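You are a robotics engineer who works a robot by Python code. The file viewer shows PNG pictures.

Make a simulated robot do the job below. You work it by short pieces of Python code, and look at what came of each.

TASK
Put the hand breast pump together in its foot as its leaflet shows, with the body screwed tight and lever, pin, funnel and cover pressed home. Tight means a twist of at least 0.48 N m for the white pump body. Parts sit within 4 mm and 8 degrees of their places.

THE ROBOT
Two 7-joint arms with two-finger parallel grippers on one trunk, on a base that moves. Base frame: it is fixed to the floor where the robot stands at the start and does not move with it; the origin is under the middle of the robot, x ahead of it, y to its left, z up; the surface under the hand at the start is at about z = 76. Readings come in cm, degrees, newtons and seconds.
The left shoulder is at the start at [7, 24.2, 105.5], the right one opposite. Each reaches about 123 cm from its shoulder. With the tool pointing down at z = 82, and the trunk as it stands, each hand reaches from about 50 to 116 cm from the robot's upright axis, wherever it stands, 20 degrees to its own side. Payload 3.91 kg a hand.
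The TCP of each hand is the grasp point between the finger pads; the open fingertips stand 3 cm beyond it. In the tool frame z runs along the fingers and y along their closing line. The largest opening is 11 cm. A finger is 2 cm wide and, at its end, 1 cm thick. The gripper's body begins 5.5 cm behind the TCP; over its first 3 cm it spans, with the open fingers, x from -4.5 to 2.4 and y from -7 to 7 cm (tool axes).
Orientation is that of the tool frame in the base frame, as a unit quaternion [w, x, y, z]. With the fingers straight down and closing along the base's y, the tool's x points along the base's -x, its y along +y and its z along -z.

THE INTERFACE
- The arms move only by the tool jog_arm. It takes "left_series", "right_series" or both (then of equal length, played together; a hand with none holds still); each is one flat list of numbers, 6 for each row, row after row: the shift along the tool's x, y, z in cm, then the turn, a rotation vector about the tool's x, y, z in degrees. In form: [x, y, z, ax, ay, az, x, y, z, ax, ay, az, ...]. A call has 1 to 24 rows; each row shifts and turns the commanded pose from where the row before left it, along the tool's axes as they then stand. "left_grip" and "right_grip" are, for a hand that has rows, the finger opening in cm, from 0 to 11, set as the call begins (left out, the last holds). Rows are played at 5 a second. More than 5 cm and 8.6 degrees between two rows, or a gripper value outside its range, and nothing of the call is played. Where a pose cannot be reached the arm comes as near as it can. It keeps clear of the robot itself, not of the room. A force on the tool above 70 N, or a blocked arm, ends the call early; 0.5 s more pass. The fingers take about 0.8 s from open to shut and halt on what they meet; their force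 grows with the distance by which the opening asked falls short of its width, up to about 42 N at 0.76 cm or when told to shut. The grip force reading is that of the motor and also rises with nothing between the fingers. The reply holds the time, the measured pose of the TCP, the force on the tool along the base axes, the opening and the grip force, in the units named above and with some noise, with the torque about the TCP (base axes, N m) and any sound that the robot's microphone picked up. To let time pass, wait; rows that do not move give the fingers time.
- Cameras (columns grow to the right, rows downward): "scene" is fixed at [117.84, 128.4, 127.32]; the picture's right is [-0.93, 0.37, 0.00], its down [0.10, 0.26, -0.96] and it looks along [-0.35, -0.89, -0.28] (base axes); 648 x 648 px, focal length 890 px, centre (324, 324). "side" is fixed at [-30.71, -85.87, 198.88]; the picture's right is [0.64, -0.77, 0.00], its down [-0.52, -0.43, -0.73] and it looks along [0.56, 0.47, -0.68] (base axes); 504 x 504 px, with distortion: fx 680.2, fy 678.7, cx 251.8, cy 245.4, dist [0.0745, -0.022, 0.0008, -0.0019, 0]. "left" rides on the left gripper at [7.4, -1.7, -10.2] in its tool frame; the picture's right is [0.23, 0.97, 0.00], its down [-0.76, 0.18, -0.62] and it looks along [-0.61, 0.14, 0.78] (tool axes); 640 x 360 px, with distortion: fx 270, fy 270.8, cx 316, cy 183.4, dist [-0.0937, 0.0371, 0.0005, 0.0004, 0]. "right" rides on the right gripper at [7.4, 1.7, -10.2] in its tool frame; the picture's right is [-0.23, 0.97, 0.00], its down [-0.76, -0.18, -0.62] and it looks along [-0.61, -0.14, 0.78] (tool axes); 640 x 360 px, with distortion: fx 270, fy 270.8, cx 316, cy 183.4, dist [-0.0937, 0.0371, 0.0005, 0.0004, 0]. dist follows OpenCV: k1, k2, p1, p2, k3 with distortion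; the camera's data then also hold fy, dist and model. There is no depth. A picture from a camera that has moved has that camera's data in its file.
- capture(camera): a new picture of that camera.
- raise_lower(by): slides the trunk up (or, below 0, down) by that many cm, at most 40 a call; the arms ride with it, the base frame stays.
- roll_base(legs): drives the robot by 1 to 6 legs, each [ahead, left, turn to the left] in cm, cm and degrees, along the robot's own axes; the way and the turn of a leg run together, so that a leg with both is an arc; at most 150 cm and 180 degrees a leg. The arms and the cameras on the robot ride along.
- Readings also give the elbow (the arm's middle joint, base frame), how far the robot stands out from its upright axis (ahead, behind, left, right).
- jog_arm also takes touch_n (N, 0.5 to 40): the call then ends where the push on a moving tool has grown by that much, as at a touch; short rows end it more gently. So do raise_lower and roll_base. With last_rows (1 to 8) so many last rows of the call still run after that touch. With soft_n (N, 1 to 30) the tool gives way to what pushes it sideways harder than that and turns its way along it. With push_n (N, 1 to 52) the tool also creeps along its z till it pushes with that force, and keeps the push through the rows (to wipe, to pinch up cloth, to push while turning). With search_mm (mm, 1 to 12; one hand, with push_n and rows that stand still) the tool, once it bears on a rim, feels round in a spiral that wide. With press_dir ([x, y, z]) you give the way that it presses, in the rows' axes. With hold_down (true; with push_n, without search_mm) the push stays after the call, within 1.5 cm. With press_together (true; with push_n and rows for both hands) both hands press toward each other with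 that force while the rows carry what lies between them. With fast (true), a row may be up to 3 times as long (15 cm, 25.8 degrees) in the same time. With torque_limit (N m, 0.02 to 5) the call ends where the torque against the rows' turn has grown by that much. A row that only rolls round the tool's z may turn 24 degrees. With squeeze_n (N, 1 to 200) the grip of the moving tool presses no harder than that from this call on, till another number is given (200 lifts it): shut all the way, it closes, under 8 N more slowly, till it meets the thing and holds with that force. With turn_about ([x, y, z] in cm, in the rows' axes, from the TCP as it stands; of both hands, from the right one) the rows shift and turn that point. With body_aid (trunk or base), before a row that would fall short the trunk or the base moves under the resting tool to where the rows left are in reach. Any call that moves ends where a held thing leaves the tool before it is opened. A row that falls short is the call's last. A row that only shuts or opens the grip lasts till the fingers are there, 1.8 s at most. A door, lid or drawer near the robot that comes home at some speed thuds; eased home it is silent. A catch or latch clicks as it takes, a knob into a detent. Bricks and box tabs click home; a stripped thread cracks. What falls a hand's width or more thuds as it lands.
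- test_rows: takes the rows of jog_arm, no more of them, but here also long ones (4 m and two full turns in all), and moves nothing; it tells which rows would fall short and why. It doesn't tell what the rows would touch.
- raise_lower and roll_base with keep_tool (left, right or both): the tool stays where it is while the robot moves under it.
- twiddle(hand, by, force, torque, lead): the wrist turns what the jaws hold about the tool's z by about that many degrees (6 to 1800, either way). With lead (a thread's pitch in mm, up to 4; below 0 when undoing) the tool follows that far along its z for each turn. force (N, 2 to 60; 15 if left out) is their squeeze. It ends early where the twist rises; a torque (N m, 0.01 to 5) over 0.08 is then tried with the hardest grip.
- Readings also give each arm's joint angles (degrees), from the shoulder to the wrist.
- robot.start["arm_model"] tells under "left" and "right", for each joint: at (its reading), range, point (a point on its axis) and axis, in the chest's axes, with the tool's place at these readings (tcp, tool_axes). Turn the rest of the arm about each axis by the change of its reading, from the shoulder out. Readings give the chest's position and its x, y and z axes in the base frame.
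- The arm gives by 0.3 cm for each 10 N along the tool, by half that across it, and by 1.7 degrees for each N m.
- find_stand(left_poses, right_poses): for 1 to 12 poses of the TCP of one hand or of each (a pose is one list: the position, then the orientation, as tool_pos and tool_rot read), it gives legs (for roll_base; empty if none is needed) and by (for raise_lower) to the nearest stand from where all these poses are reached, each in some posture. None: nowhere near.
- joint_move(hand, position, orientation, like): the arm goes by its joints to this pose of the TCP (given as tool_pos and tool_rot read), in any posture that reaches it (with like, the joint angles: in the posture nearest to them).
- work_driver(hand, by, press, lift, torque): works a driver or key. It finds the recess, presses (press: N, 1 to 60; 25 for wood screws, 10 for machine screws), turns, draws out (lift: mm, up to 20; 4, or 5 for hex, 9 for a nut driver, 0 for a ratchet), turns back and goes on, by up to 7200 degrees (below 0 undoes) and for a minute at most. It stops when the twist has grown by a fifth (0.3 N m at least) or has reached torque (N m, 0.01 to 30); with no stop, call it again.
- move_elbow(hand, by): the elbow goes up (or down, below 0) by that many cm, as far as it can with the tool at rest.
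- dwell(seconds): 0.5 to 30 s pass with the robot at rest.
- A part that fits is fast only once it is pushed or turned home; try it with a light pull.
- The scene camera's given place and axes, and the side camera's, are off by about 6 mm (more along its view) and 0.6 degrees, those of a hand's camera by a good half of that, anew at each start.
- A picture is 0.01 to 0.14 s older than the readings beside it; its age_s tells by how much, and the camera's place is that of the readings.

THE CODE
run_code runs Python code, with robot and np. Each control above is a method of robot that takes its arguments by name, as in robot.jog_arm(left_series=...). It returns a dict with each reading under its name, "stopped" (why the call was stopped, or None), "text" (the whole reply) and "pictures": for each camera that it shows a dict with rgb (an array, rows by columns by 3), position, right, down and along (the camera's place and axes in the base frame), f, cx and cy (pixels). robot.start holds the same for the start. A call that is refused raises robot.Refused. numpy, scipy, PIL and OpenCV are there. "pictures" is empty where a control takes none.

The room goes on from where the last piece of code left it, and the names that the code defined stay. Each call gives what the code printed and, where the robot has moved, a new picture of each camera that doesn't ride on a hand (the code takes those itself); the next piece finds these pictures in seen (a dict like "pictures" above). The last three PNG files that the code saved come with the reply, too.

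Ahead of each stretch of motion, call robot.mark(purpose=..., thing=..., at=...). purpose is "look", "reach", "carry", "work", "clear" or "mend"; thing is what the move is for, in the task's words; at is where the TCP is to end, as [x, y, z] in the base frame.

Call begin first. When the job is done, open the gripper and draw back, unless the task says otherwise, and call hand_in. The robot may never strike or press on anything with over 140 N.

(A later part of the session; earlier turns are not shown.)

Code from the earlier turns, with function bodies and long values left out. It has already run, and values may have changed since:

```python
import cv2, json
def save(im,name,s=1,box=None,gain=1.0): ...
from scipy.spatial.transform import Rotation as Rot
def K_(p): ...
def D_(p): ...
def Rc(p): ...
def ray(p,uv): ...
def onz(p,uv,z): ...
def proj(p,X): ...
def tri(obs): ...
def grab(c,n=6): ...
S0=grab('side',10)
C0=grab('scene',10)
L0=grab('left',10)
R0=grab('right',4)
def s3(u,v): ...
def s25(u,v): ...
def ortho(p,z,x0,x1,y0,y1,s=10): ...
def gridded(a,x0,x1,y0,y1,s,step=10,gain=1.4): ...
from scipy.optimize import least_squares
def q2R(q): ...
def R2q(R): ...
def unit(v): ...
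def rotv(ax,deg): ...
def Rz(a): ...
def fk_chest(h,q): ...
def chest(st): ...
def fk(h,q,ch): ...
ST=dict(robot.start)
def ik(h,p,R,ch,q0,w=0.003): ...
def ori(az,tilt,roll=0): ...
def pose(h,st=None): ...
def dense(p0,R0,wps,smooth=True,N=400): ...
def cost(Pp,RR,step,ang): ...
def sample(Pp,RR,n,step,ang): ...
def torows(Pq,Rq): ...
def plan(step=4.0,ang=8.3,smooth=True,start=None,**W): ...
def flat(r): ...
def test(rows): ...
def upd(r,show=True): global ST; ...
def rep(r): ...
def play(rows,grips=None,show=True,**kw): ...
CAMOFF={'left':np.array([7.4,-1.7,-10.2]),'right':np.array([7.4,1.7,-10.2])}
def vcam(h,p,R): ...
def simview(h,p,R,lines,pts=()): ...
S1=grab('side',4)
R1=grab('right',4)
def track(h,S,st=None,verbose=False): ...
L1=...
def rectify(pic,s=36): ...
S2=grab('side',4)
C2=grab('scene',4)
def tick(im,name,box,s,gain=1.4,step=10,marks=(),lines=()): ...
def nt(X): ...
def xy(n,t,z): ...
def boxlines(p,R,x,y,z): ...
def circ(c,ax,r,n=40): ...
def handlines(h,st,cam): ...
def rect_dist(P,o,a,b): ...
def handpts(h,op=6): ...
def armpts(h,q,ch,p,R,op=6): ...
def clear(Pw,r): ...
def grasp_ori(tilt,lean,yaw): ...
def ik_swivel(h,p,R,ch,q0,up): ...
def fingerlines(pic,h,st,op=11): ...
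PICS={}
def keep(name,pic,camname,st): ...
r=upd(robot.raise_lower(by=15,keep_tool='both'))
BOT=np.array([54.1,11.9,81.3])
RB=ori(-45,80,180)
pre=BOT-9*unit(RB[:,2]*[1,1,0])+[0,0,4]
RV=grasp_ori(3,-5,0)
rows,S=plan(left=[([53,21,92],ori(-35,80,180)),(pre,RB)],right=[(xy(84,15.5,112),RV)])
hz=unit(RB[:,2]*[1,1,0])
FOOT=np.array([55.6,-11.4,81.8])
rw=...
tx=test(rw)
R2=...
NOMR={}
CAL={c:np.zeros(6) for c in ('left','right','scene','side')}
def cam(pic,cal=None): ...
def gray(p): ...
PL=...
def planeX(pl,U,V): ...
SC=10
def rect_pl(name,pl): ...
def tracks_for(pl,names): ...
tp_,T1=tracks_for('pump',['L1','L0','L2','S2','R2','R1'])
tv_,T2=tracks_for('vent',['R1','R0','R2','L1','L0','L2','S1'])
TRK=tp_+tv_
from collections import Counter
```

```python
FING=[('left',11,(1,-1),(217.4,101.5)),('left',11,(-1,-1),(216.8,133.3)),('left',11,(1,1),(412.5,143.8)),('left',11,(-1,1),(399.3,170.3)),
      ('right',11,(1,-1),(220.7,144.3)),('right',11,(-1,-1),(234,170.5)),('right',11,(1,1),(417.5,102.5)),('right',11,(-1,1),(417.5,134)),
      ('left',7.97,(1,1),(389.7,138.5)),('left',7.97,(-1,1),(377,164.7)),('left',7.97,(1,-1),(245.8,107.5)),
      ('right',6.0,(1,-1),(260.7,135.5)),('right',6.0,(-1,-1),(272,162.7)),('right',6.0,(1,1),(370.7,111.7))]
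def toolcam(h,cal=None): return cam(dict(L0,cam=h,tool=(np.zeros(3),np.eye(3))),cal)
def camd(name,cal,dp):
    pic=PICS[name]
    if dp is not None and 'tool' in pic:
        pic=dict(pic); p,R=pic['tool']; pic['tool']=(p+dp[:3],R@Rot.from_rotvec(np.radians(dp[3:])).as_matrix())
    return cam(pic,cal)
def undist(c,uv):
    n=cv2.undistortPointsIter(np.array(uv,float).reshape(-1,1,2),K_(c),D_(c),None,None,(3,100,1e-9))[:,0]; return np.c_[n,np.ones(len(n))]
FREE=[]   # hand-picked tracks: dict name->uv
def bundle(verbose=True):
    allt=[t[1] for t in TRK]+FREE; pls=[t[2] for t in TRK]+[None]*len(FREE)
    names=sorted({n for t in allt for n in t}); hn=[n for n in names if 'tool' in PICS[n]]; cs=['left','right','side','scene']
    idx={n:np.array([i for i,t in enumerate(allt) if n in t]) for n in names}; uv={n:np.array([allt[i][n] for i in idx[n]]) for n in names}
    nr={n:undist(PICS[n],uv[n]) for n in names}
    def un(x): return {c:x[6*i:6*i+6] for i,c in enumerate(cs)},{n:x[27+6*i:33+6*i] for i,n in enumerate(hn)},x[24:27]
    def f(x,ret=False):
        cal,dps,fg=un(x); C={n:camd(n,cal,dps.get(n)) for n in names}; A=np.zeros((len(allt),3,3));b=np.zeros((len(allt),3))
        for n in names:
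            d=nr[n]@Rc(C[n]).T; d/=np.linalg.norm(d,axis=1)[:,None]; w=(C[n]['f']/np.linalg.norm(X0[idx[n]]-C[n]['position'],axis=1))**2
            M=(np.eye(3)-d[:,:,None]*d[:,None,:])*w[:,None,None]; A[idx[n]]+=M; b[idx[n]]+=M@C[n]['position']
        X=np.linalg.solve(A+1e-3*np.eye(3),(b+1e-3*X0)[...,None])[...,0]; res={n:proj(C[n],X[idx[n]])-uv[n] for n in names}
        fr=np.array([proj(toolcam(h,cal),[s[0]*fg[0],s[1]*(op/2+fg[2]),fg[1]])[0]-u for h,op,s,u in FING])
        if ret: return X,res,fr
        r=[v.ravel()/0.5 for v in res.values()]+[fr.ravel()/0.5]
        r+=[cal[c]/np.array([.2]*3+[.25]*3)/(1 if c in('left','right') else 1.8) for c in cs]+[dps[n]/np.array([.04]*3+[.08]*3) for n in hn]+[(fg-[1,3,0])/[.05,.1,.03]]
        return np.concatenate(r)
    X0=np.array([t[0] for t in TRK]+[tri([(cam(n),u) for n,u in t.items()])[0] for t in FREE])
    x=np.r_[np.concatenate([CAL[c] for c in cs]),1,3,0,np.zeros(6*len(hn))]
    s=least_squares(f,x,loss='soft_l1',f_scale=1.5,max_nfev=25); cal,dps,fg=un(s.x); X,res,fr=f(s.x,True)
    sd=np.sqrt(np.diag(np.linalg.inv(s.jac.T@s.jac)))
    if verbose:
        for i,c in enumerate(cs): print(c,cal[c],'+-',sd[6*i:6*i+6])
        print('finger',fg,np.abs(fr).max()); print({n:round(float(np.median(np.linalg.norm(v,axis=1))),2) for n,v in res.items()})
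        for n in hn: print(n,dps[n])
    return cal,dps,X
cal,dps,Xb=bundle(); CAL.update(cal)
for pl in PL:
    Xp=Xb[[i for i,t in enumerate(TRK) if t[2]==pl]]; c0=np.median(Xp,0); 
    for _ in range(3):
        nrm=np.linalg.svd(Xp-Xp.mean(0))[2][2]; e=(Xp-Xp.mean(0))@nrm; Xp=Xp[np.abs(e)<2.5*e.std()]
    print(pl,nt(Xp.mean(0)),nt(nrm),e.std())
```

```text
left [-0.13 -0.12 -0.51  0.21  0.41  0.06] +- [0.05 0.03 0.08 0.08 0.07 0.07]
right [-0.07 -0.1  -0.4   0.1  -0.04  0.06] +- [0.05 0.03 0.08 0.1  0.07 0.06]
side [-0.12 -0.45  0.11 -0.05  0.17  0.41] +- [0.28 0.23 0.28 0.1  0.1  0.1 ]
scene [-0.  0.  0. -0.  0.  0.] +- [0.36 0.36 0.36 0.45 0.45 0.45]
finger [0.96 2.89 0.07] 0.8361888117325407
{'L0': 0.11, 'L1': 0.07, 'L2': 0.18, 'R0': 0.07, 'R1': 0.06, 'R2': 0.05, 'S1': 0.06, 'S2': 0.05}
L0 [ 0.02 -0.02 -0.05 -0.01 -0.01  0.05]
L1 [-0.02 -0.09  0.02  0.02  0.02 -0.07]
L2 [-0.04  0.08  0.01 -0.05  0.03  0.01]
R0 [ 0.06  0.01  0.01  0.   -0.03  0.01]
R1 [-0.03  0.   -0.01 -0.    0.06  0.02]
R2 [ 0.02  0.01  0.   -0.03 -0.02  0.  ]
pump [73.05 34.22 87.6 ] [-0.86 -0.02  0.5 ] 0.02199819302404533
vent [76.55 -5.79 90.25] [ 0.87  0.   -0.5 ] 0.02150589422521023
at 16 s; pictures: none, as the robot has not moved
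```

```python
from scipy.ndimage import map_coordinates, gaussian_filter
def arc(c,r,ax=(0,0,1),view=None,a0=0,a1=360,n=40):
    # angle 0 points to the viewer
    ax=unit(ax); c=np.array(c,float); u=(np.array(view)-c) if view is not None else np.array([1,0.01,0.02]); u=unit(u-(u@ax)*ax); v=np.cross(ax,u); a=np.radians(np.linspace(a0,a1,n))
    return c+r*(np.outer(np.cos(a),u)+np.outer(np.sin(a),v))
def sil(c0,c1,r,view,s,n=12):
    c0=np.array(c0,float);c1=np.array(c1,float); ax=unit(c1-c0); u=np.array(view)-c0; u=u-(u@ax)*ax; d=np.linalg.norm(u); u/=d; v=np.cross(ax,u); a=np.arccos(r/d)
    return np.linspace(c0,c1,n)+r*(np.cos(a)*u+s*np.sin(a)*v)
def edges(c,X,sr):
    uv=proj(c,X); t=np.gradient(uv,axis=0); t/=np.linalg.norm(t,axis=1)[:,None]+1e-9; nr=np.c_[-t[:,1],t[:,0]]
    s=np.arange(-sr-.5,sr+.51,.25); Pn=uv[:,None]+s[None,:,None]*nr[:,None]; im=np.asarray(c['rgb'],float)
    V=np.stack([map_coordinates(im[...,k],[Pn[...,1],Pn[...,0]],order=1,mode='nearest') for k in range(3)],-1)
    V=gaussian_filter(V,(0,1.5,0)); G=np.linalg.norm(V[:,4:]-V[:,:-4],axis=2); ss=s[2:-2]; Gw=G*np.exp(-(ss/(1.5*sr))**2/2); j=Gw.argmax(1); ok=(j>0)&(j<len(ss)-1); j=np.clip(j,1,len(ss)-2); i=np.arange(len(uv))
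    den=G[i,j-1]-2*G[i,j]+G[i,j+1]; off=np.clip(np.where(den<-1e-6,(G[i,j-1]-G[i,j+1])/2/np.minimum(den,-1e-6),0),-1,1)
    H,W=im.shape[:2]; ok&=(G[i,j]>3)&(uv[:,0]>2)&(uv[:,1]>2)&(uv[:,0]<W-3)&(uv[:,1]<H-3)
    return uv+(ss[j]+off*.25)[:,None]*nr,nr,ok
def efit(model,x0,sig,srs=(4,3,2,1.5,1.2),verbose=True):
    # model(x)-> list of (camera dict, 3D polyline)
    x0=np.array(x0,float); sig=np.array(sig,float); x=x0.copy()
    for sr in srs:
        E=[edges(c,X,sr) for c,X in model(x)]
        def f(y): return np.concatenate([(((proj(c,X)-e[0])*e[1]).sum(1)*e[2])/0.5 for (c,X),e in zip(model(y),E)]+[(y-x0)/sig])
        s=least_squares(f,x,loss='cauchy',f_scale=1.0,x_scale=sig,max_nfev=20); x=s.x
    if verbose:
        r=np.abs(s.fun[:-len(x)]); print('fit',np.round(x,2).tolist(),'med px',round(float(np.median(r[r>0]))*.5,2))
    return x
def show(model,x,name,size=560,gain=1.6,pad=12):
    G={}
    for c,X in model(x): G.setdefault(id(c['rgb']),[c,[]])[1].append(proj(c,X))
    out=[]
    for c,L in G.values():
        A=np.concatenate(L); H,W=np.asarray(c['rgb']).shape[:2]; m=(A.min(0)+A.max(0))/2; hw=int(min(np.ptp(A,axis=0).max()/2+pad,H/2-1))
        x0=int(np.clip(m[0]-hw,0,W-2*hw));y0=int(np.clip(m[1]-hw,0,H-2*hw))
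        out.append(cv2.resize(tick(c,None,(x0,y0,x0+2*hw,y0+2*hw),size/(2*hw),gain,step=10 if hw<50 else 20,lines=L),(size,size)))
    while len(out)>3 and len(out)%3: out.append(np.zeros_like(out[0]))
    save(np.hstack(out) if len(out)<=3 else np.vstack([np.hstack(out[i:i+3]) for i in range(0,len(out),3)]),name)
def m_foot(x):
    cx,cy,ro,ri,zt,rf,zf=x[:7]; out=[]
    for n in ('L2','S3','C3'):
        c=cam(n)
        if n=='C3': c['position']=c['position']+np.array([x[7],0,x[8]])
        v=c['position']
        out+=[(c,arc([cx,cy,zt],ro,view=v,a0=100,a1=260)),(c,arc([cx,cy,zt],ri,view=v,a0=-70,a1=70)),(c,arc([cx,cy,zf],rf,view=v,a0=90,a1=125,n=12)),(c,arc([cx,cy,zf],rf,view=v,a0=235,a1=270,n=12)),(c,arc([cx,cy,x[9]],rf,view=v,a0=-80,a1=80))]
        out+=[(c,sil([cx,cy,zf+.4],[cx,cy,zt-.3],ro,v,s,6)) for s in(-1,1)]
    return out
xf=efit(m_foot,[55.6,-11.4,3.0,2.7,78.5,4.65,76.4,0,0,76],[.5]*10); show(m_foot,xf,'a.png')
def m_bot(x):
    cx,cy,r,z0,rn,zt=x[:6]; out=[]
    for n in ('L2','S2','C3'):
        c=cam(n)
        if n=='C3': c['position']=c['position']+np.array([x[6],0,x[7]])
        v=c['position']
        out+=[(c,arc([cx,cy,z0],r,view=v,a0=-75,a1=75)),(c,arc([cx,cy,zt],rn,view=v,a0=90,a1=270))]+[(c,sil([cx,cy,z0+1],[cx,cy,82.5],r,v,s)) for s in(-1,1)]
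    return out
xb=efit(m_bot,[54.1,11.9,2.45,76,1.78,85.6,0,0],[.5]*8,srs=(5,4,3,2,1.5,1.2)); show(m_bot,xb,'b.png')
def m_val(x):
    cx,cy,r,zt=x; c=cam('R2'); d=cam('L0')
    return [(c,arc([cx,cy,zt],r,view=c['position'],a0=90,a1=270)),(c,arc([cx,cy,zt-.25],r,view=c['position'],a0=-70,a1=70)),(d,arc([cx,cy,zt],r,view=d['position'],a0=10,a1=160))]
v0=onz(cam('R2'),(374,60),77.6)
xv=efit(m_val,[v0[0],v0[1],1.8,77.6],[.5]*4); show(m_val,xv,'c.png'); print(nt([xv[0],xv[1],xv[3]]))
```

```text
fit [55.36, -12.2, 3.04, 2.73, 78.76, 4.58, 76.46, 0.12, 0.4, 76.4] med px 0.13
fit [53.73, 10.92, 2.59, 76.51, 1.87, 85.61, 0.23, 0.38] med px 0.17
fit [93.15, -3.22, 1.84, 77.72] med px 0.13
[90.87 20.73 77.72]
at 16 s; pictures: a.png, b.png, c.png
```

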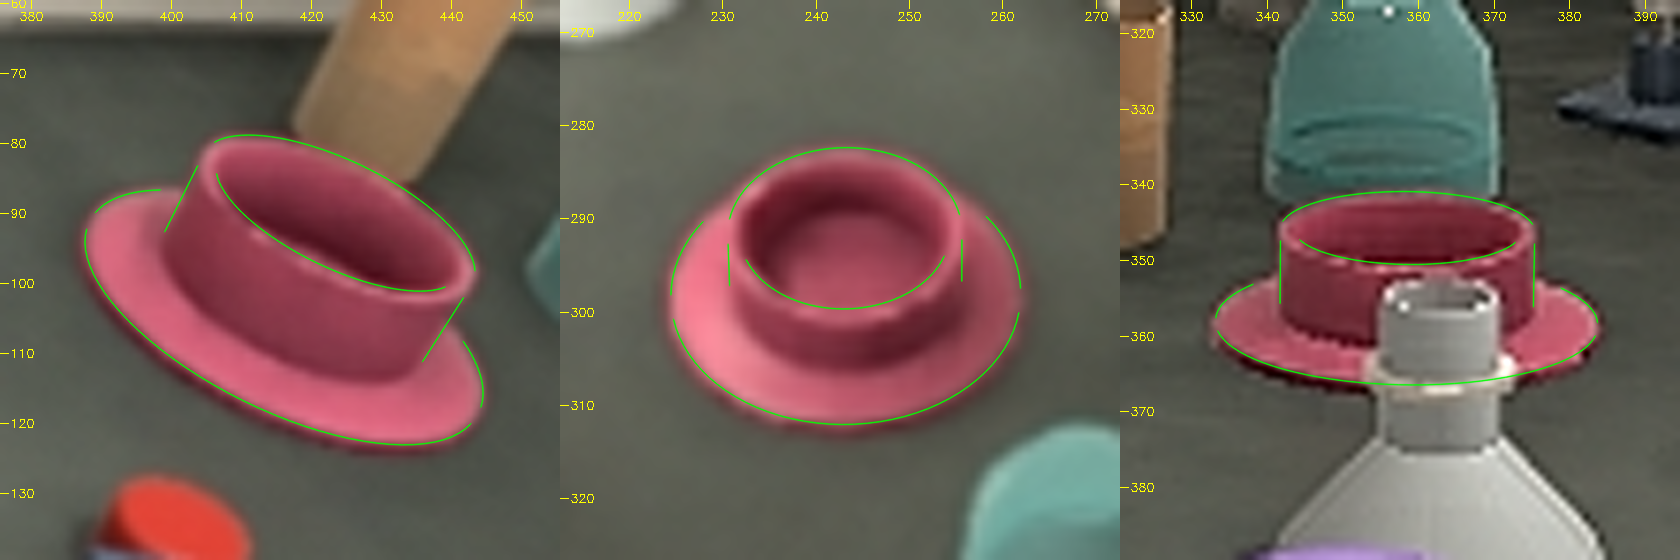

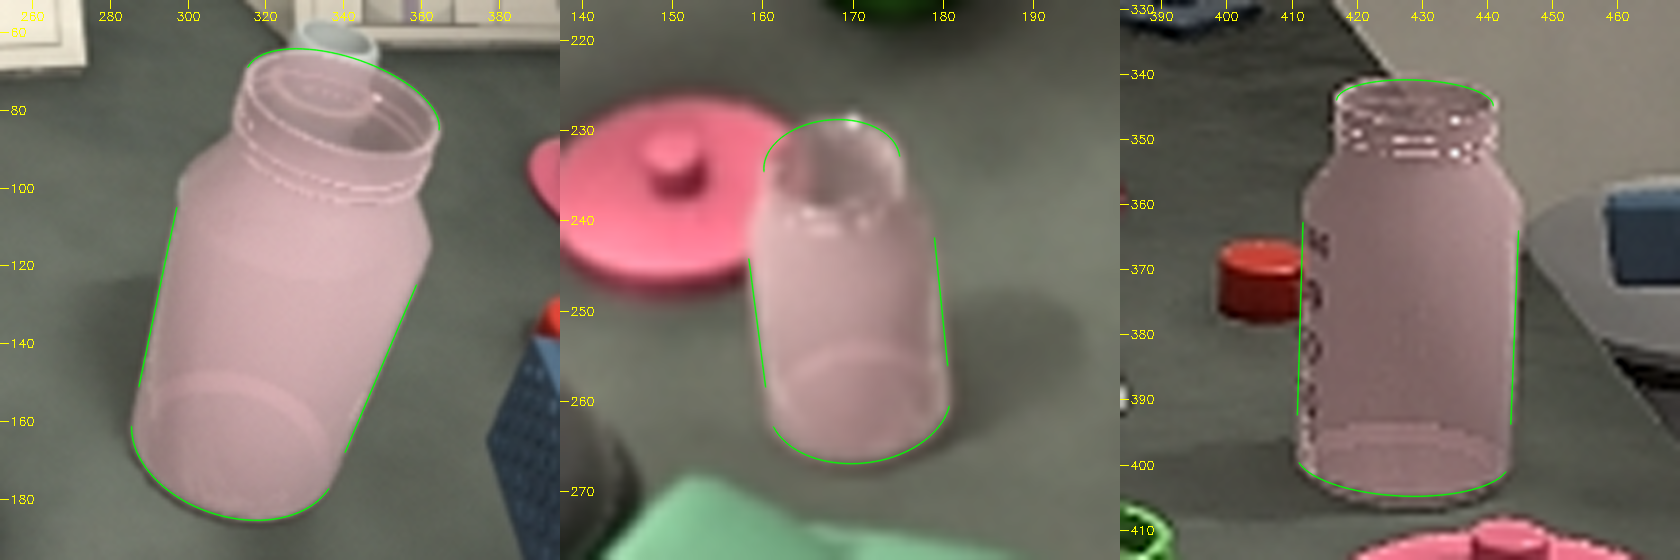

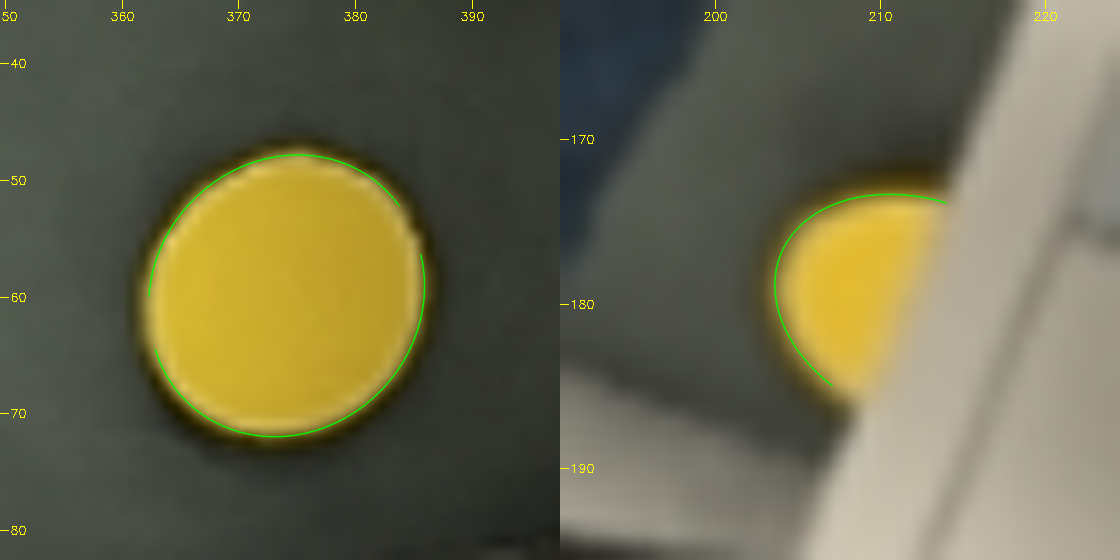

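```python
BOT=np.array([53.73,10.92,81.3]); G=BOT-1.2*hz
rows,S=plan(step=2.5,left=[(BOT-6*hz+[0,0,1.2],RB),(G,RB)])
print(test(rows))
robot.mark(purpose='reach',thing='bottle',at=[float(x) for x in G])
play(rows); print(G,pose('left')[0]-G,np.degrees(Rot.from_matrix(pose('left')[1]@RB.T).as_rotvec()))
L3=keep('L3',grab('left',4),'left',ST);C4=keep('C4',grab('scene',4),'scene',ST)
def m_bot2(x):
    cx,cy,r,z0,rn,zt=x[:6]; out=[]
    for n in ('L2','S2','L3'):
        c=cam(n); v=c['position']
        out+=[(c,arc([cx,cy,zt],rn,view=v,a0=90,a1=270))]
        if n!='L3': out+=[(c,arc([cx,cy,z0],r,view=v,a0=-75,a1=75))]+[(c,sil([cx,cy,z0+1],[cx,cy,82.5],r,v,s)) for s in(-1,1)]
        else: out+=[(c,sil([cx,cy,79],[cx,cy,82.5],r,v,s)) for s in(-1,1)]
    return out
xb=efit(m_bot2,xb[:6],[.5]*6,srs=(5,4,3,2,1.5,1.2)); show(m_bot2,xb,'b.png')
p,R=pose('left'); print(R.T@(np.array([xb[0],xb[1],81.1])-p))
save(L3,'l.png',2.5,(0,0,640,260),1.4)
```

```text
4 rows: every row is in reach
t 17.9 stopped: None
  left [52.65, 11.74, 81.31] [0.244, 0.707, -0.297, 0.594] F [0.4, 0.2, 0.0] T [0.0, -0.04, 0.02] open 7.97 0.0 q [-7.7, 41.8, -40.5, 112.6, -131.0, -2.1, -24.4]
  right [85.23, -6.05, 112.0] [0.021, 0.129, 0.99, -0.048] F [-0.5, -0.3, 0.8] T [0.02, 0.01, 0.02] open 6.0 0.0 q [72.6, 26.5, -74.3, 88.8, -110.6, 100.9, -106.8]
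   left joints allow a turn about the tool's z of: [180.0, -220.0]
[52.88 11.77 81.3 ] [-0.23 -0.03  0.01] [ 0.4  -0.24 -0.2 ]
fit [53.7, 10.9, 2.62, 76.56, 1.95, 85.45] med px 0.25
[ 0.03 -0.15  1.35]
at 18 s; pictures: scene, side, b.png, l.png
```

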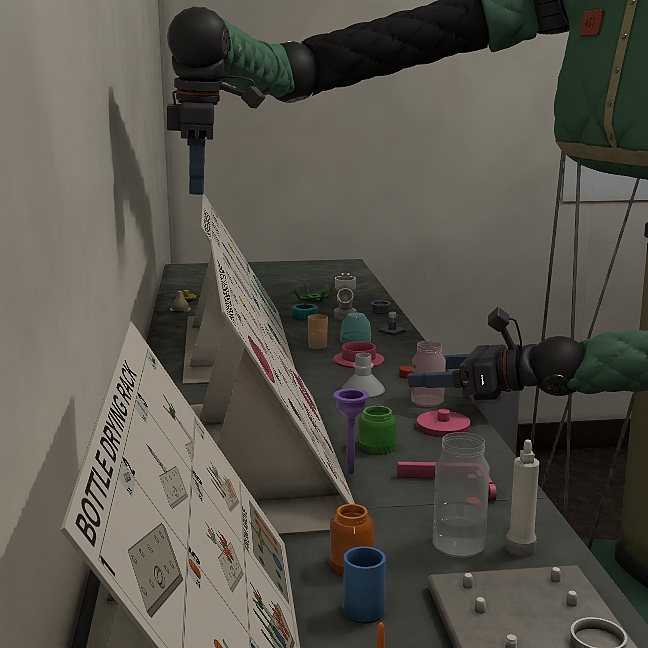

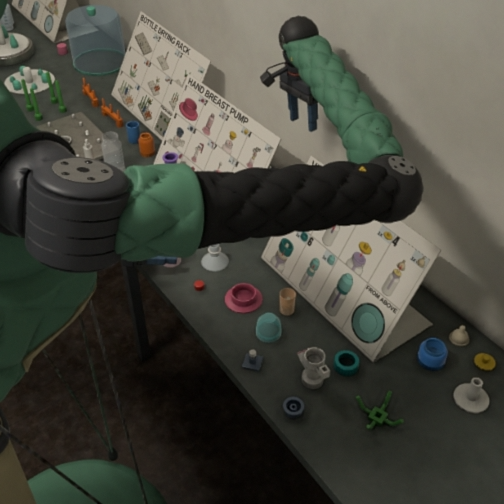

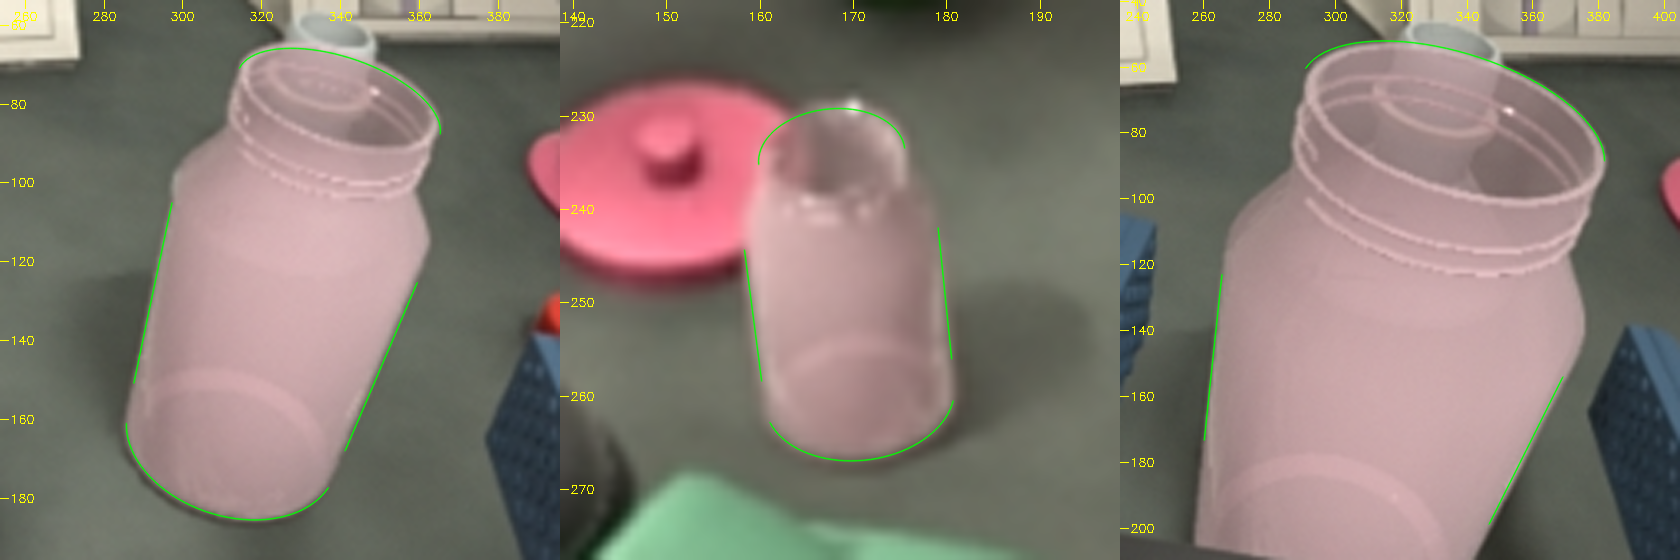

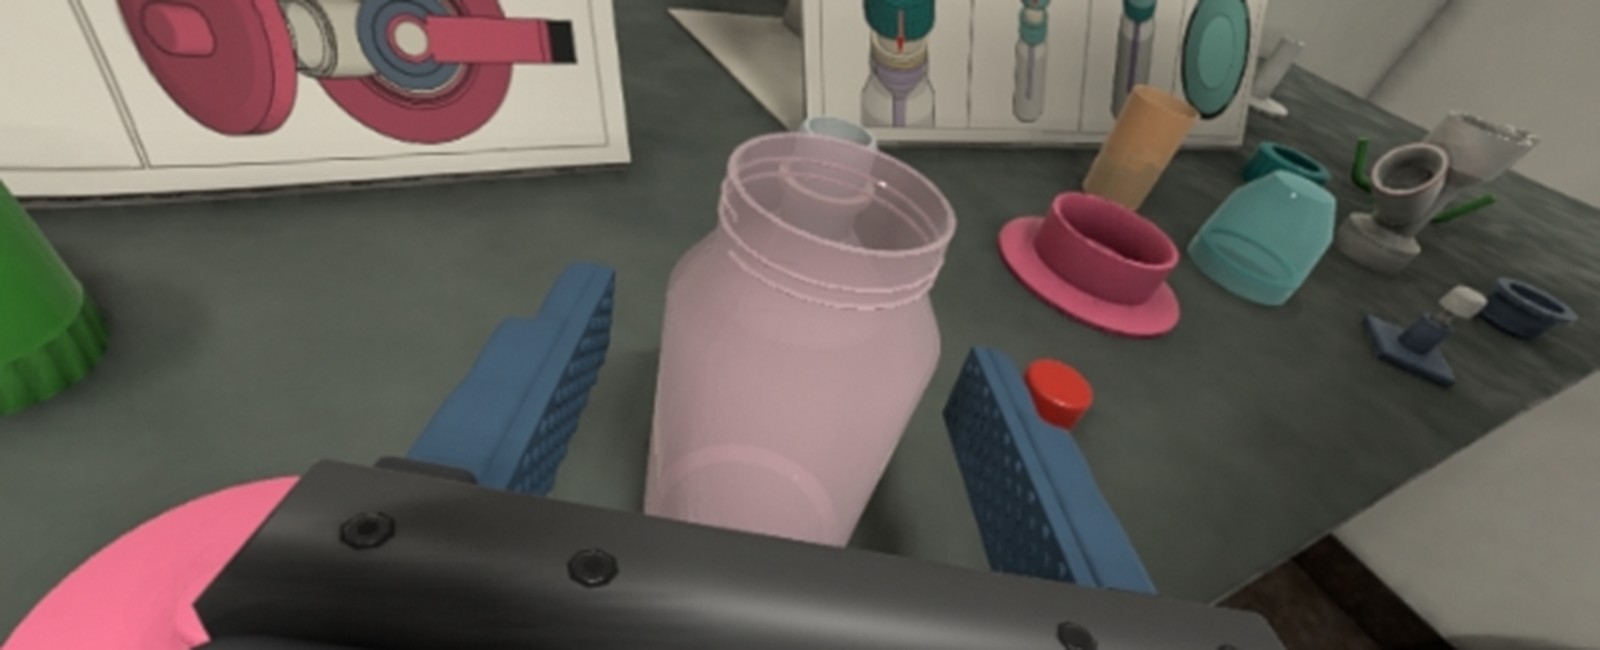

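```python
def settle(s=0.5,show=False): return upd(robot.dwell(seconds=s),show)
settle(0.5,True)
for k,pic in PICS.items():
    if 'tool' in pic:
        p,R=pic['tool']; print(k,pic['given']['position']-(p+R@CAMOFF[pic['cam']]))
for h in ('left','right'):
    p,R=pose(h); print(h,robot.capture(camera=h)['pictures'][h]['position']-(p+R@CAMOFF[h]))
R2b=keep('R2b',grab('right',4),'right',ST); L3b=keep('L3b',grab('left',4),'left',ST)
for a,b in ((R2,R2b),(L3,L3b)):
    print(cv2.phaseCorrelate(gray(a)[:100].astype(np.float64),gray(b)[:100].astype(np.float64)))
```

```text
t 18.4 stopped: None
  left [52.65, 11.75, 81.31] [0.244, 0.707, -0.297, 0.594] F [-0.3, 0.4, -0.7] T [-0.02, 0.02, 0.0] open 7.97 0.0 q [-7.6, 41.8, -40.5, 112.6, -131.0, -2.1, -24.4]
  right [85.22, -6.04, 112.01] [0.021, 0.129, 0.99, -0.048] F [0.8, 0.3, -0.4] T [0.04, 0.02, 0.0] open 6.0 0.0 q [72.6, 26.5, -74.3, 88.8, -110.6, 100.9, -106.8]
L0 [-0.09  0.12 -0.32]
R0 [-0.03  0.1   0.08]
L1 [-0.05  0.13 -0.08]
R1 [-0.18 -0.02  0.01]
L2 [-0.11  0.14 -0.26]
R2 [-0.04  0.08  0.09]
L3 [-0.02  0.11 -0.23]
left [-0.02  0.11 -0.24]
right [-0.21 -0.08  0.06]
((-0.1997428270900059, -0.5921853295068757), 0.9835907676968815)
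((0.00642363872242413, -0.11105915154310253), 1.0036147275485179)
at 18 s; pictures: scene, side
```

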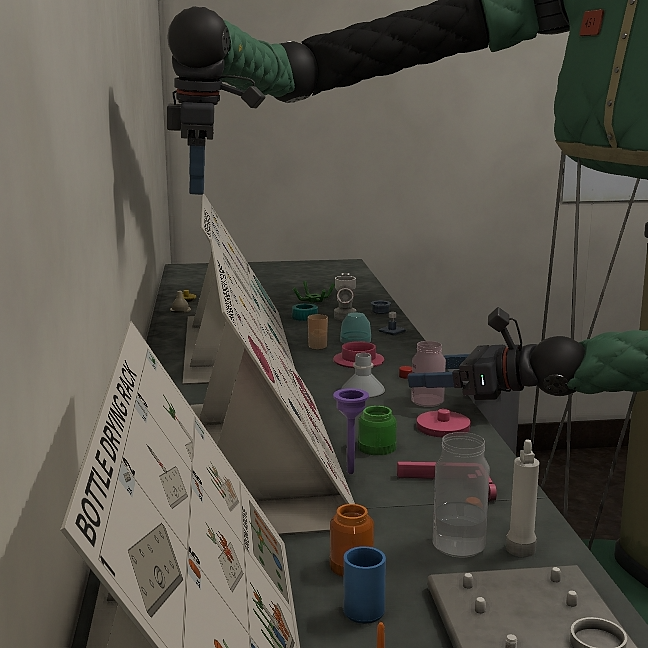

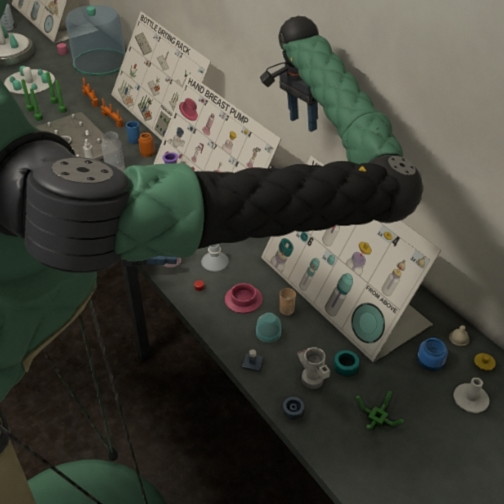

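```python
g1,g2=gray(R2).astype(np.uint8),gray(R2b).astype(np.uint8)
pts=np.array([[274,97],[407,50],[374,60],[313,50],[376,25],[215,40],[60,70]],np.float32)
nx,stt,_=cv2.calcOpticalFlowPyrLK(g1,g2,pts,None,winSize=(25,25)); print(nx-pts)
print(PICS['R2']['given'],PICS['R2b']['given'])
for k,pic in PICS.items():
    if 'tool' in pic and 'tool_read' not in pic: pic['tool_read']=pic['tool']
def tool_from_given(pic):
    h=pic['cam']; R=Rc(pic['given'])@NOMR[h].T; return pic['given']['position']-R@CAMOFF[h],R
CAL_read=dict(CAL)
for k,pic in PICS.items():
    if 'tool' in pic: pic['tool']=tool_from_given(pic)
cal_g,dps,Xg=bundle()
print(np.median(Xg-Xb,axis=0))
```

```text
[[ 0.09 -0.63]
 [ 0.44 -1.  ]
 [ 0.19 -0.45]
 [ 0.09 -0.39]
 [ 0.18 -0.42]
 [-0.16 -0.8 ]
 [-0.44 -0.64]]
{'position': array([ 77.99,  -1.54, 121.68]), 'right': array([ 0.47,  0.88, -0.07]), 'down': array([ 0.67, -0.3 ,  0.68]), 'along': array([ 0.57, -0.37, -0.73])} {'position': array([ 78.  ,  -1.58, 121.66]), 'right': array([ 0.47,  0.88, -0.08]), 'down': array([ 0.67, -0.3 ,  0.68]), 'along': array([ 0.57, -0.37, -0.73])}
left [-0.12 -0.09 -0.56  0.22  0.33  0.03] +- [0.05 0.03 0.08 0.09 0.07 0.07]
right [-0.09 -0.1  -0.35  0.03 -0.05  0.04] +- [0.05 0.03 0.08 0.1  0.08 0.06]
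side [-0.42 -0.5   0.21 -0.05  0.2   0.37] +- [0.34 0.25 0.3  0.1  0.11 0.1 ]
scene [-0. -0. -0. -0.  0.  0.] +- [0.36 0.36 0.36 0.45 0.45 0.45]
finger [0.95 2.86 0.06] 1.122425376028957
{'L0': 0.08, 'L1': 0.06, 'L2': 0.17, 'R0': 0.08, 'R1': 0.07, 'R2': 0.05, 'S1': 0.07, 'S2': 0.06}
L0 [ 0.02 -0.01  0.06  0.03 -0.1   0.08]
L1 [-0.03 -0.08 -0.02 -0.02  0.02 -0.13]
L2 [-0.02  0.04  0.04 -0.05  0.15  0.01]
R0 [ 0.01 -0.04 -0.06  0.04  0.03  0.07]
R1 [ 0.02  0.06 -0.   -0.06 -0.03 -0.03]
R2 [-0.    0.03 -0.02 -0.01  0.01 -0.02]
[ 0.01  0.06 -0.16]
at 18 s; pictures: none, as the robot has not moved
```

```python
def meanpose(a,b): return (a[0]+b[0])/2,Rot.from_matrix([a[1],b[1]]).mean().as_matrix()
for k,pic in PICS.items():
    if 'tool' in pic: pic['tool']=meanpose(pic['tool_read'],tool_from_given(pic))
def snap(name,c,n=4):
    pic=keep(name,grab(c,n),c,ST)
    if 'tool' in pic: pic['tool_read']=pic['tool']; pic['tool']=meanpose(pic['tool_read'],tool_from_given(pic))
    return pic
tp_,T1=tracks_for('pump',['L1','L0','L2','L3','S2','R2','R1']); tv_,T2=tracks_for('vent',['R1','R0','R2','L1','L0','L2','L3','S1'])
TRK=tp_+tv_
cal,dps,Xb=bundle(); CAL.update(cal)
robot.mark(purpose='reach',thing='bottle',at=[52.65,11.75,81.3])
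r=upd(robot.jog_arm(left_series=[0,0,0,0,0,0],left_grip=0,squeeze_n=35))
L4=snap('L4','left'); save(L4,'l.png',2.5,(0,0,640,260),1.4)
```

```text
left [-0.11 -0.11 -0.5   0.19  0.38  0.05] +- [0.04 0.03 0.07 0.07 0.07 0.06]
right [-0.08 -0.1  -0.34  0.09 -0.05  0.06] +- [0.05 0.03 0.07 0.1  0.07 0.06]
side [-0.34 -0.51  0.15 -0.04  0.18  0.41] +- [0.3  0.21 0.27 0.09 0.1  0.09]
scene [-0.  0. -0. -0.  0.  0.] +- [0.36 0.36 0.36 0.45 0.45 0.45]
finger [0.96 2.92 0.07] 0.9653886151739925
{'L0': 0.07, 'L1': 0.05, 'L2': 0.14, 'L3': 0.08, 'R0': 0.07, 'R1': 0.07, 'R2': 0.07, 'S1': 0.06, 'S2': 0.05}
L0 [ 0.01 -0.01  0.01  0.   -0.04  0.06]
L1 [-0.04 -0.08 -0.02 -0.01 -0.01 -0.07]
L2 [-0.04  0.08  0.02 -0.04  0.03  0.01]
L3 [ 0.03 -0.01  0.02  0.01  0.05 -0.01]
R0 [ 0.02 -0.01 -0.02  0.03  0.    0.05]
R1 [-0.    0.02 -0.   -0.03  0.02 -0.  ]
R2 [ 0.01  0.03 -0.01 -0.03 -0.01 -0.01]
t 19.9 stopped: None
  left [52.63, 11.76, 81.3] [0.247, 0.708, -0.294, 0.593] F [-0.1, 0.5, -0.1] T [0.03, 0.01, -0.02] open 5.07 33.0 q [-7.5, 41.9, -40.7, 112.6, -130.7, -2.2, -24.2]
  right [85.21, -6.04, 112.02] [0.021, 0.129, 0.99, -0.048] F [0.0, -0.2, -0.1] T [0.01, 0.01, 0.04] open 6.0 0.1 q [72.6, 26.5, -74.3, 88.8, -110.6, 100.9, -106.8]
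   left joints allow a turn about the tool's z of: [180.0, -220.0]
at 20 s; pictures: scene, side, l.png
```

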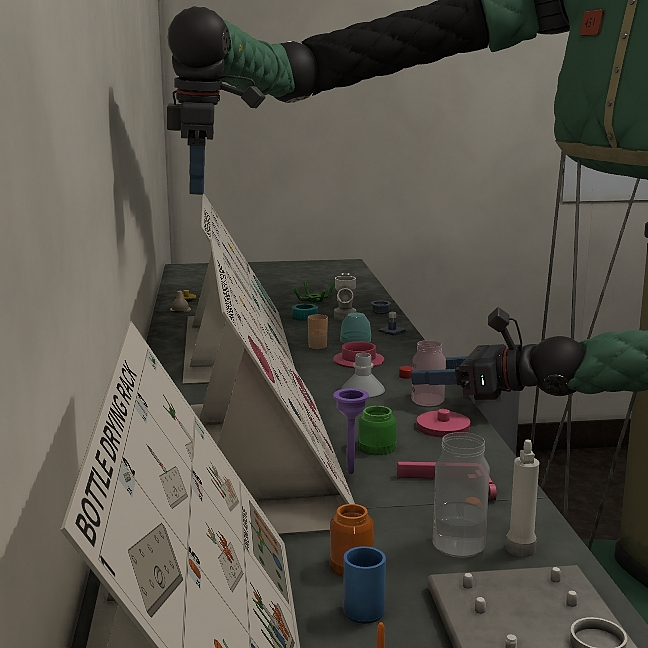

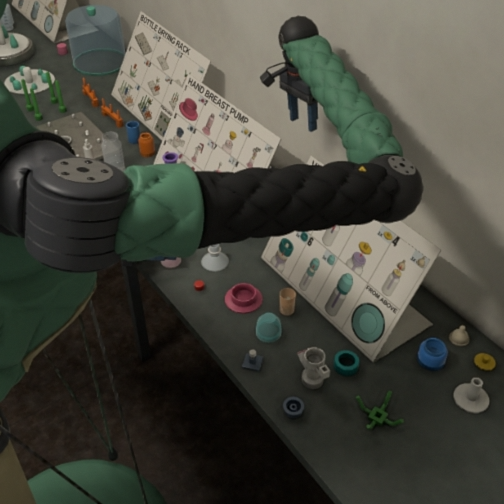

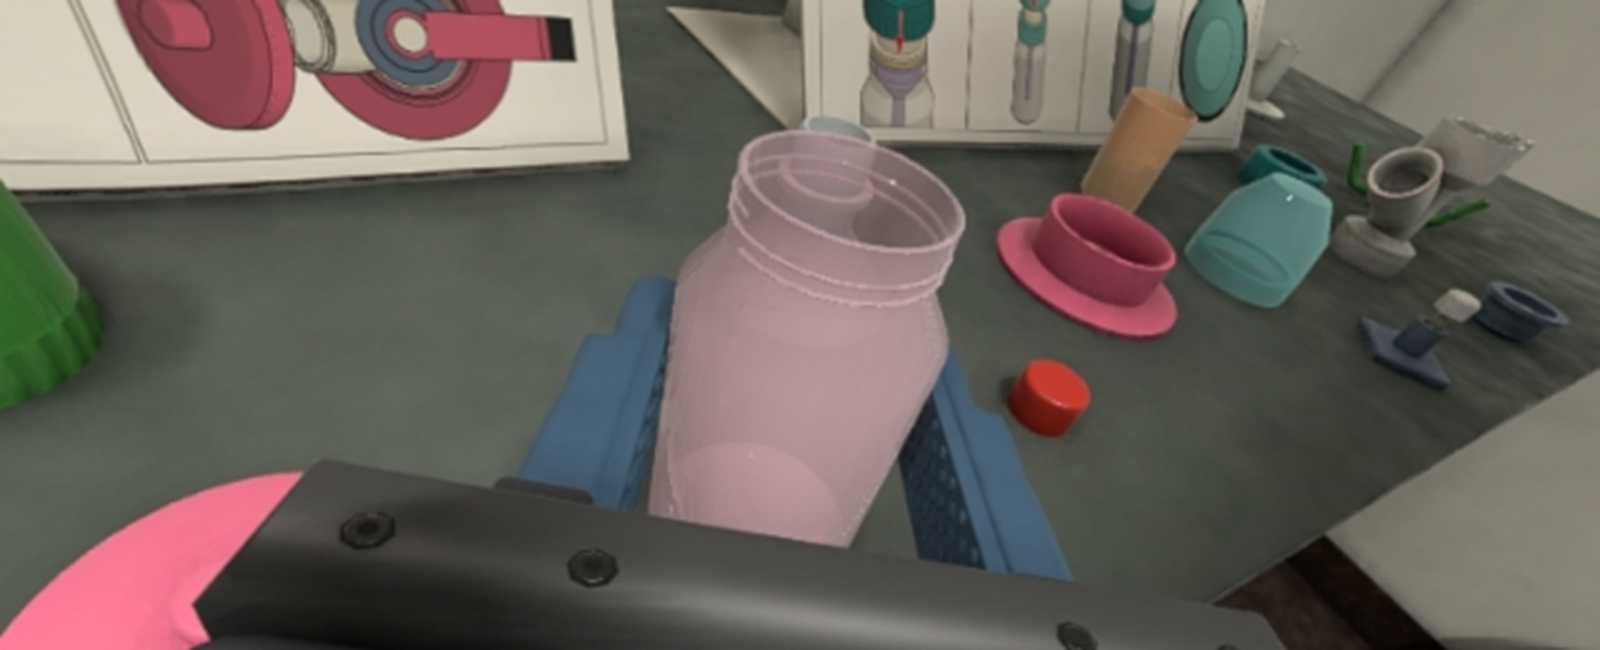

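```python
def m_foot2(names,dz=None):
    def m(x):
        cx,cy,ro,ri,zt,rf,zf=x[:7]; out=[]
        for n in names:
            c=cam(n); v=c['position']
            out+=[(c,arc([cx,cy,zt],ro,view=v,a0=100,a1=260)),(c,arc([cx,cy,zt],ri,view=v,a0=-70,a1=70)),(c,arc([cx,cy,zf],rf,view=v,a0=-120,a1=120))]
            out+=[(c,sil([cx,cy,zf+.4],[cx,cy,zt-.3],ro,v,s,6)) for s in(-1,1)]
        return out
    return m
xf=efit(m_foot2(['L2','L3','L4','S3']),xf[:7],[.5]*7)
def m_both(x):
    cx,cy,zt,ax,ay,rn,r=x; a=unit([ax,ay,1]); top=np.array([cx,cy,zt]); c=cam('L4'); v=c['position']
    return [(c,arc(top,rn,a,v,85,275)),(c,arc(top,rn-.02,a,v,-70,70)),(c,sil(top-3.2*a,top-6.5*a,r,v,1)),(c,sil(top-3.2*a,top-6.5*a,r,v,-1))]
xh=efit(m_both,[53.62,10.8,85.5,0,0,1.9,2.6],[.3,.3,.3,.01,.01,.1,.02],srs=(5,4,3,2,1.5,1.2)); show(m_both,xh,'b.png',800)
p,R=PICS['L4']['tool']; BT_top=R.T@(xh[:3]-p); BT_ax=R.T@unit([xh[3],xh[4],1]); print(BT_top,BT_ax,R.T@(np.array([xh[0],xh[1],81.1])-p))
```

```text
fit [55.3, -12.17, 3.03, 2.77, 78.58, 4.6, 76.23] med px 0.27
fit [53.52, 10.93, 85.53, 0.0, 0.0, 1.86, 2.6] med px 0.12
[ 4.45 -0.01  0.49] [ 0.98 -0.   -0.17] [ 0.08 -0.02  1.27]
at 20 s; pictures: b.png
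```

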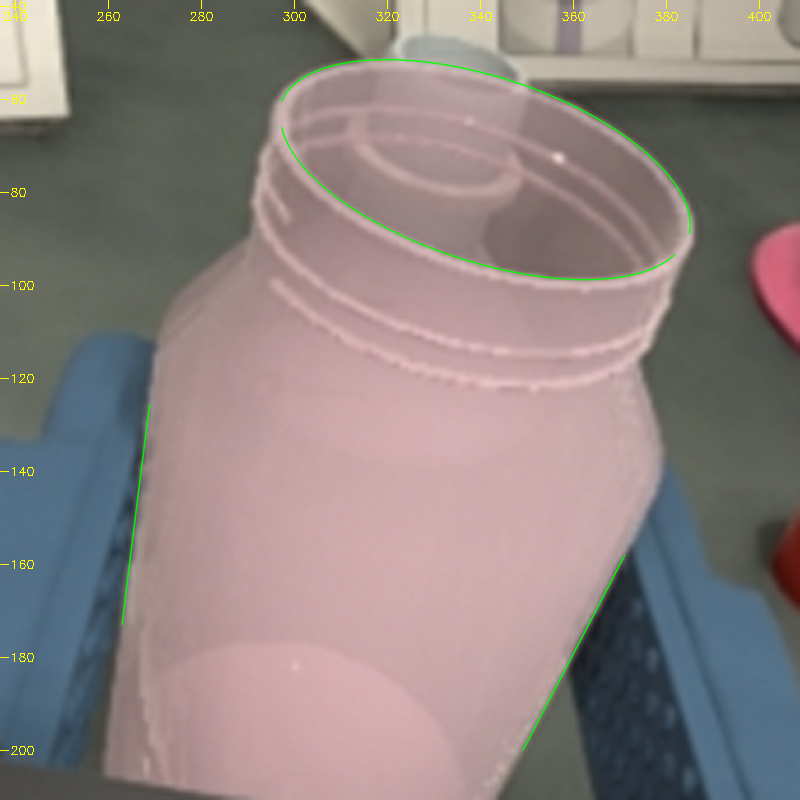

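```python
p,R=pose('left'); FC=np.array([55.3,-12.17])
off=RB@np.array([0.08,-0.02,1.27]); tgt=np.array([FC[0]-off[0],FC[1]-off[1],81.3+3.5])
rows,S=plan(step=3.0,left=[(p+[0,-.3,4],RB),([53.0,0,86.3],RB),(tgt+[0,1,1],RB),(tgt,RB)])
print(test(rows))
robot.mark(purpose='carry',thing='bottle into the foot',at=[float(tgt[0]),float(tgt[1]),81.7])
play(rows); settle(); print(tgt,pose('left')[0])
L5=snap('L5','left');S4=snap('S4','side');C5=snap('C5','scene')
def botlines(n,pr):
    p,R=pr; c=cam(n); top=p+R@BT_top; a=R@BT_ax
    return [proj(c,l) for l in (arc(top,1.86,a),arc(top-9.4*a,2.6,a),sil(top-2.5*a,top-9.4*a,2.6,c['position'],1),sil(top-2.5*a,top-9.4*a,2.6,c['position'],-1),arc([*FC,78.58],3.03),arc([*FC,78.58],2.77))]
pr=PICS['L5']['tool']
a=tick(S4,None,(205,240,275,320),10,1.4,lines=botlines('S4',pr)); b=tick(C5,None,(325,295,395,375),10,1.7,lines=botlines('C5',pr))
save(np.hstack([a,b]),'a.png'); tick(L5,'l.png',(200,20,440,240),4,1.4,lines=botlines('L5',pr))
print(pr[0]+pr[1]@(BT_top-9.4*BT_ax))
```

```text
9 rows: every row is in reach
t 22.8 stopped: None
  left [54.51, -11.44, 84.48] [0.246, 0.708, -0.295, 0.592] F [0.3, -0.9, -1.4] T [-0.01, -0.01, 0.03] open 5.07 33.5 q [-11.6, 8.4, -33.3, 109.6, -144.0, 18.8, -36.3]
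  right [85.14, -6.42, 112.03] [0.021, 0.129, 0.99, -0.047] F [0.2, 0.0, -0.2] T [-0.02, -0.01, 0.02] open 6.0 0.0 q [72.6, 26.5, -74.4, 88.7, -110.7, 100.8, -106.8]
   left joints allow a turn about the tool's z of: [160.0, -40.0]
[ 54.39 -11.29  84.8 ] [ 54.53 -11.42  84.45]
[ 55.42 -12.25  79.3 ]
at 23 s; pictures: scene, side, a.png, l.png
```

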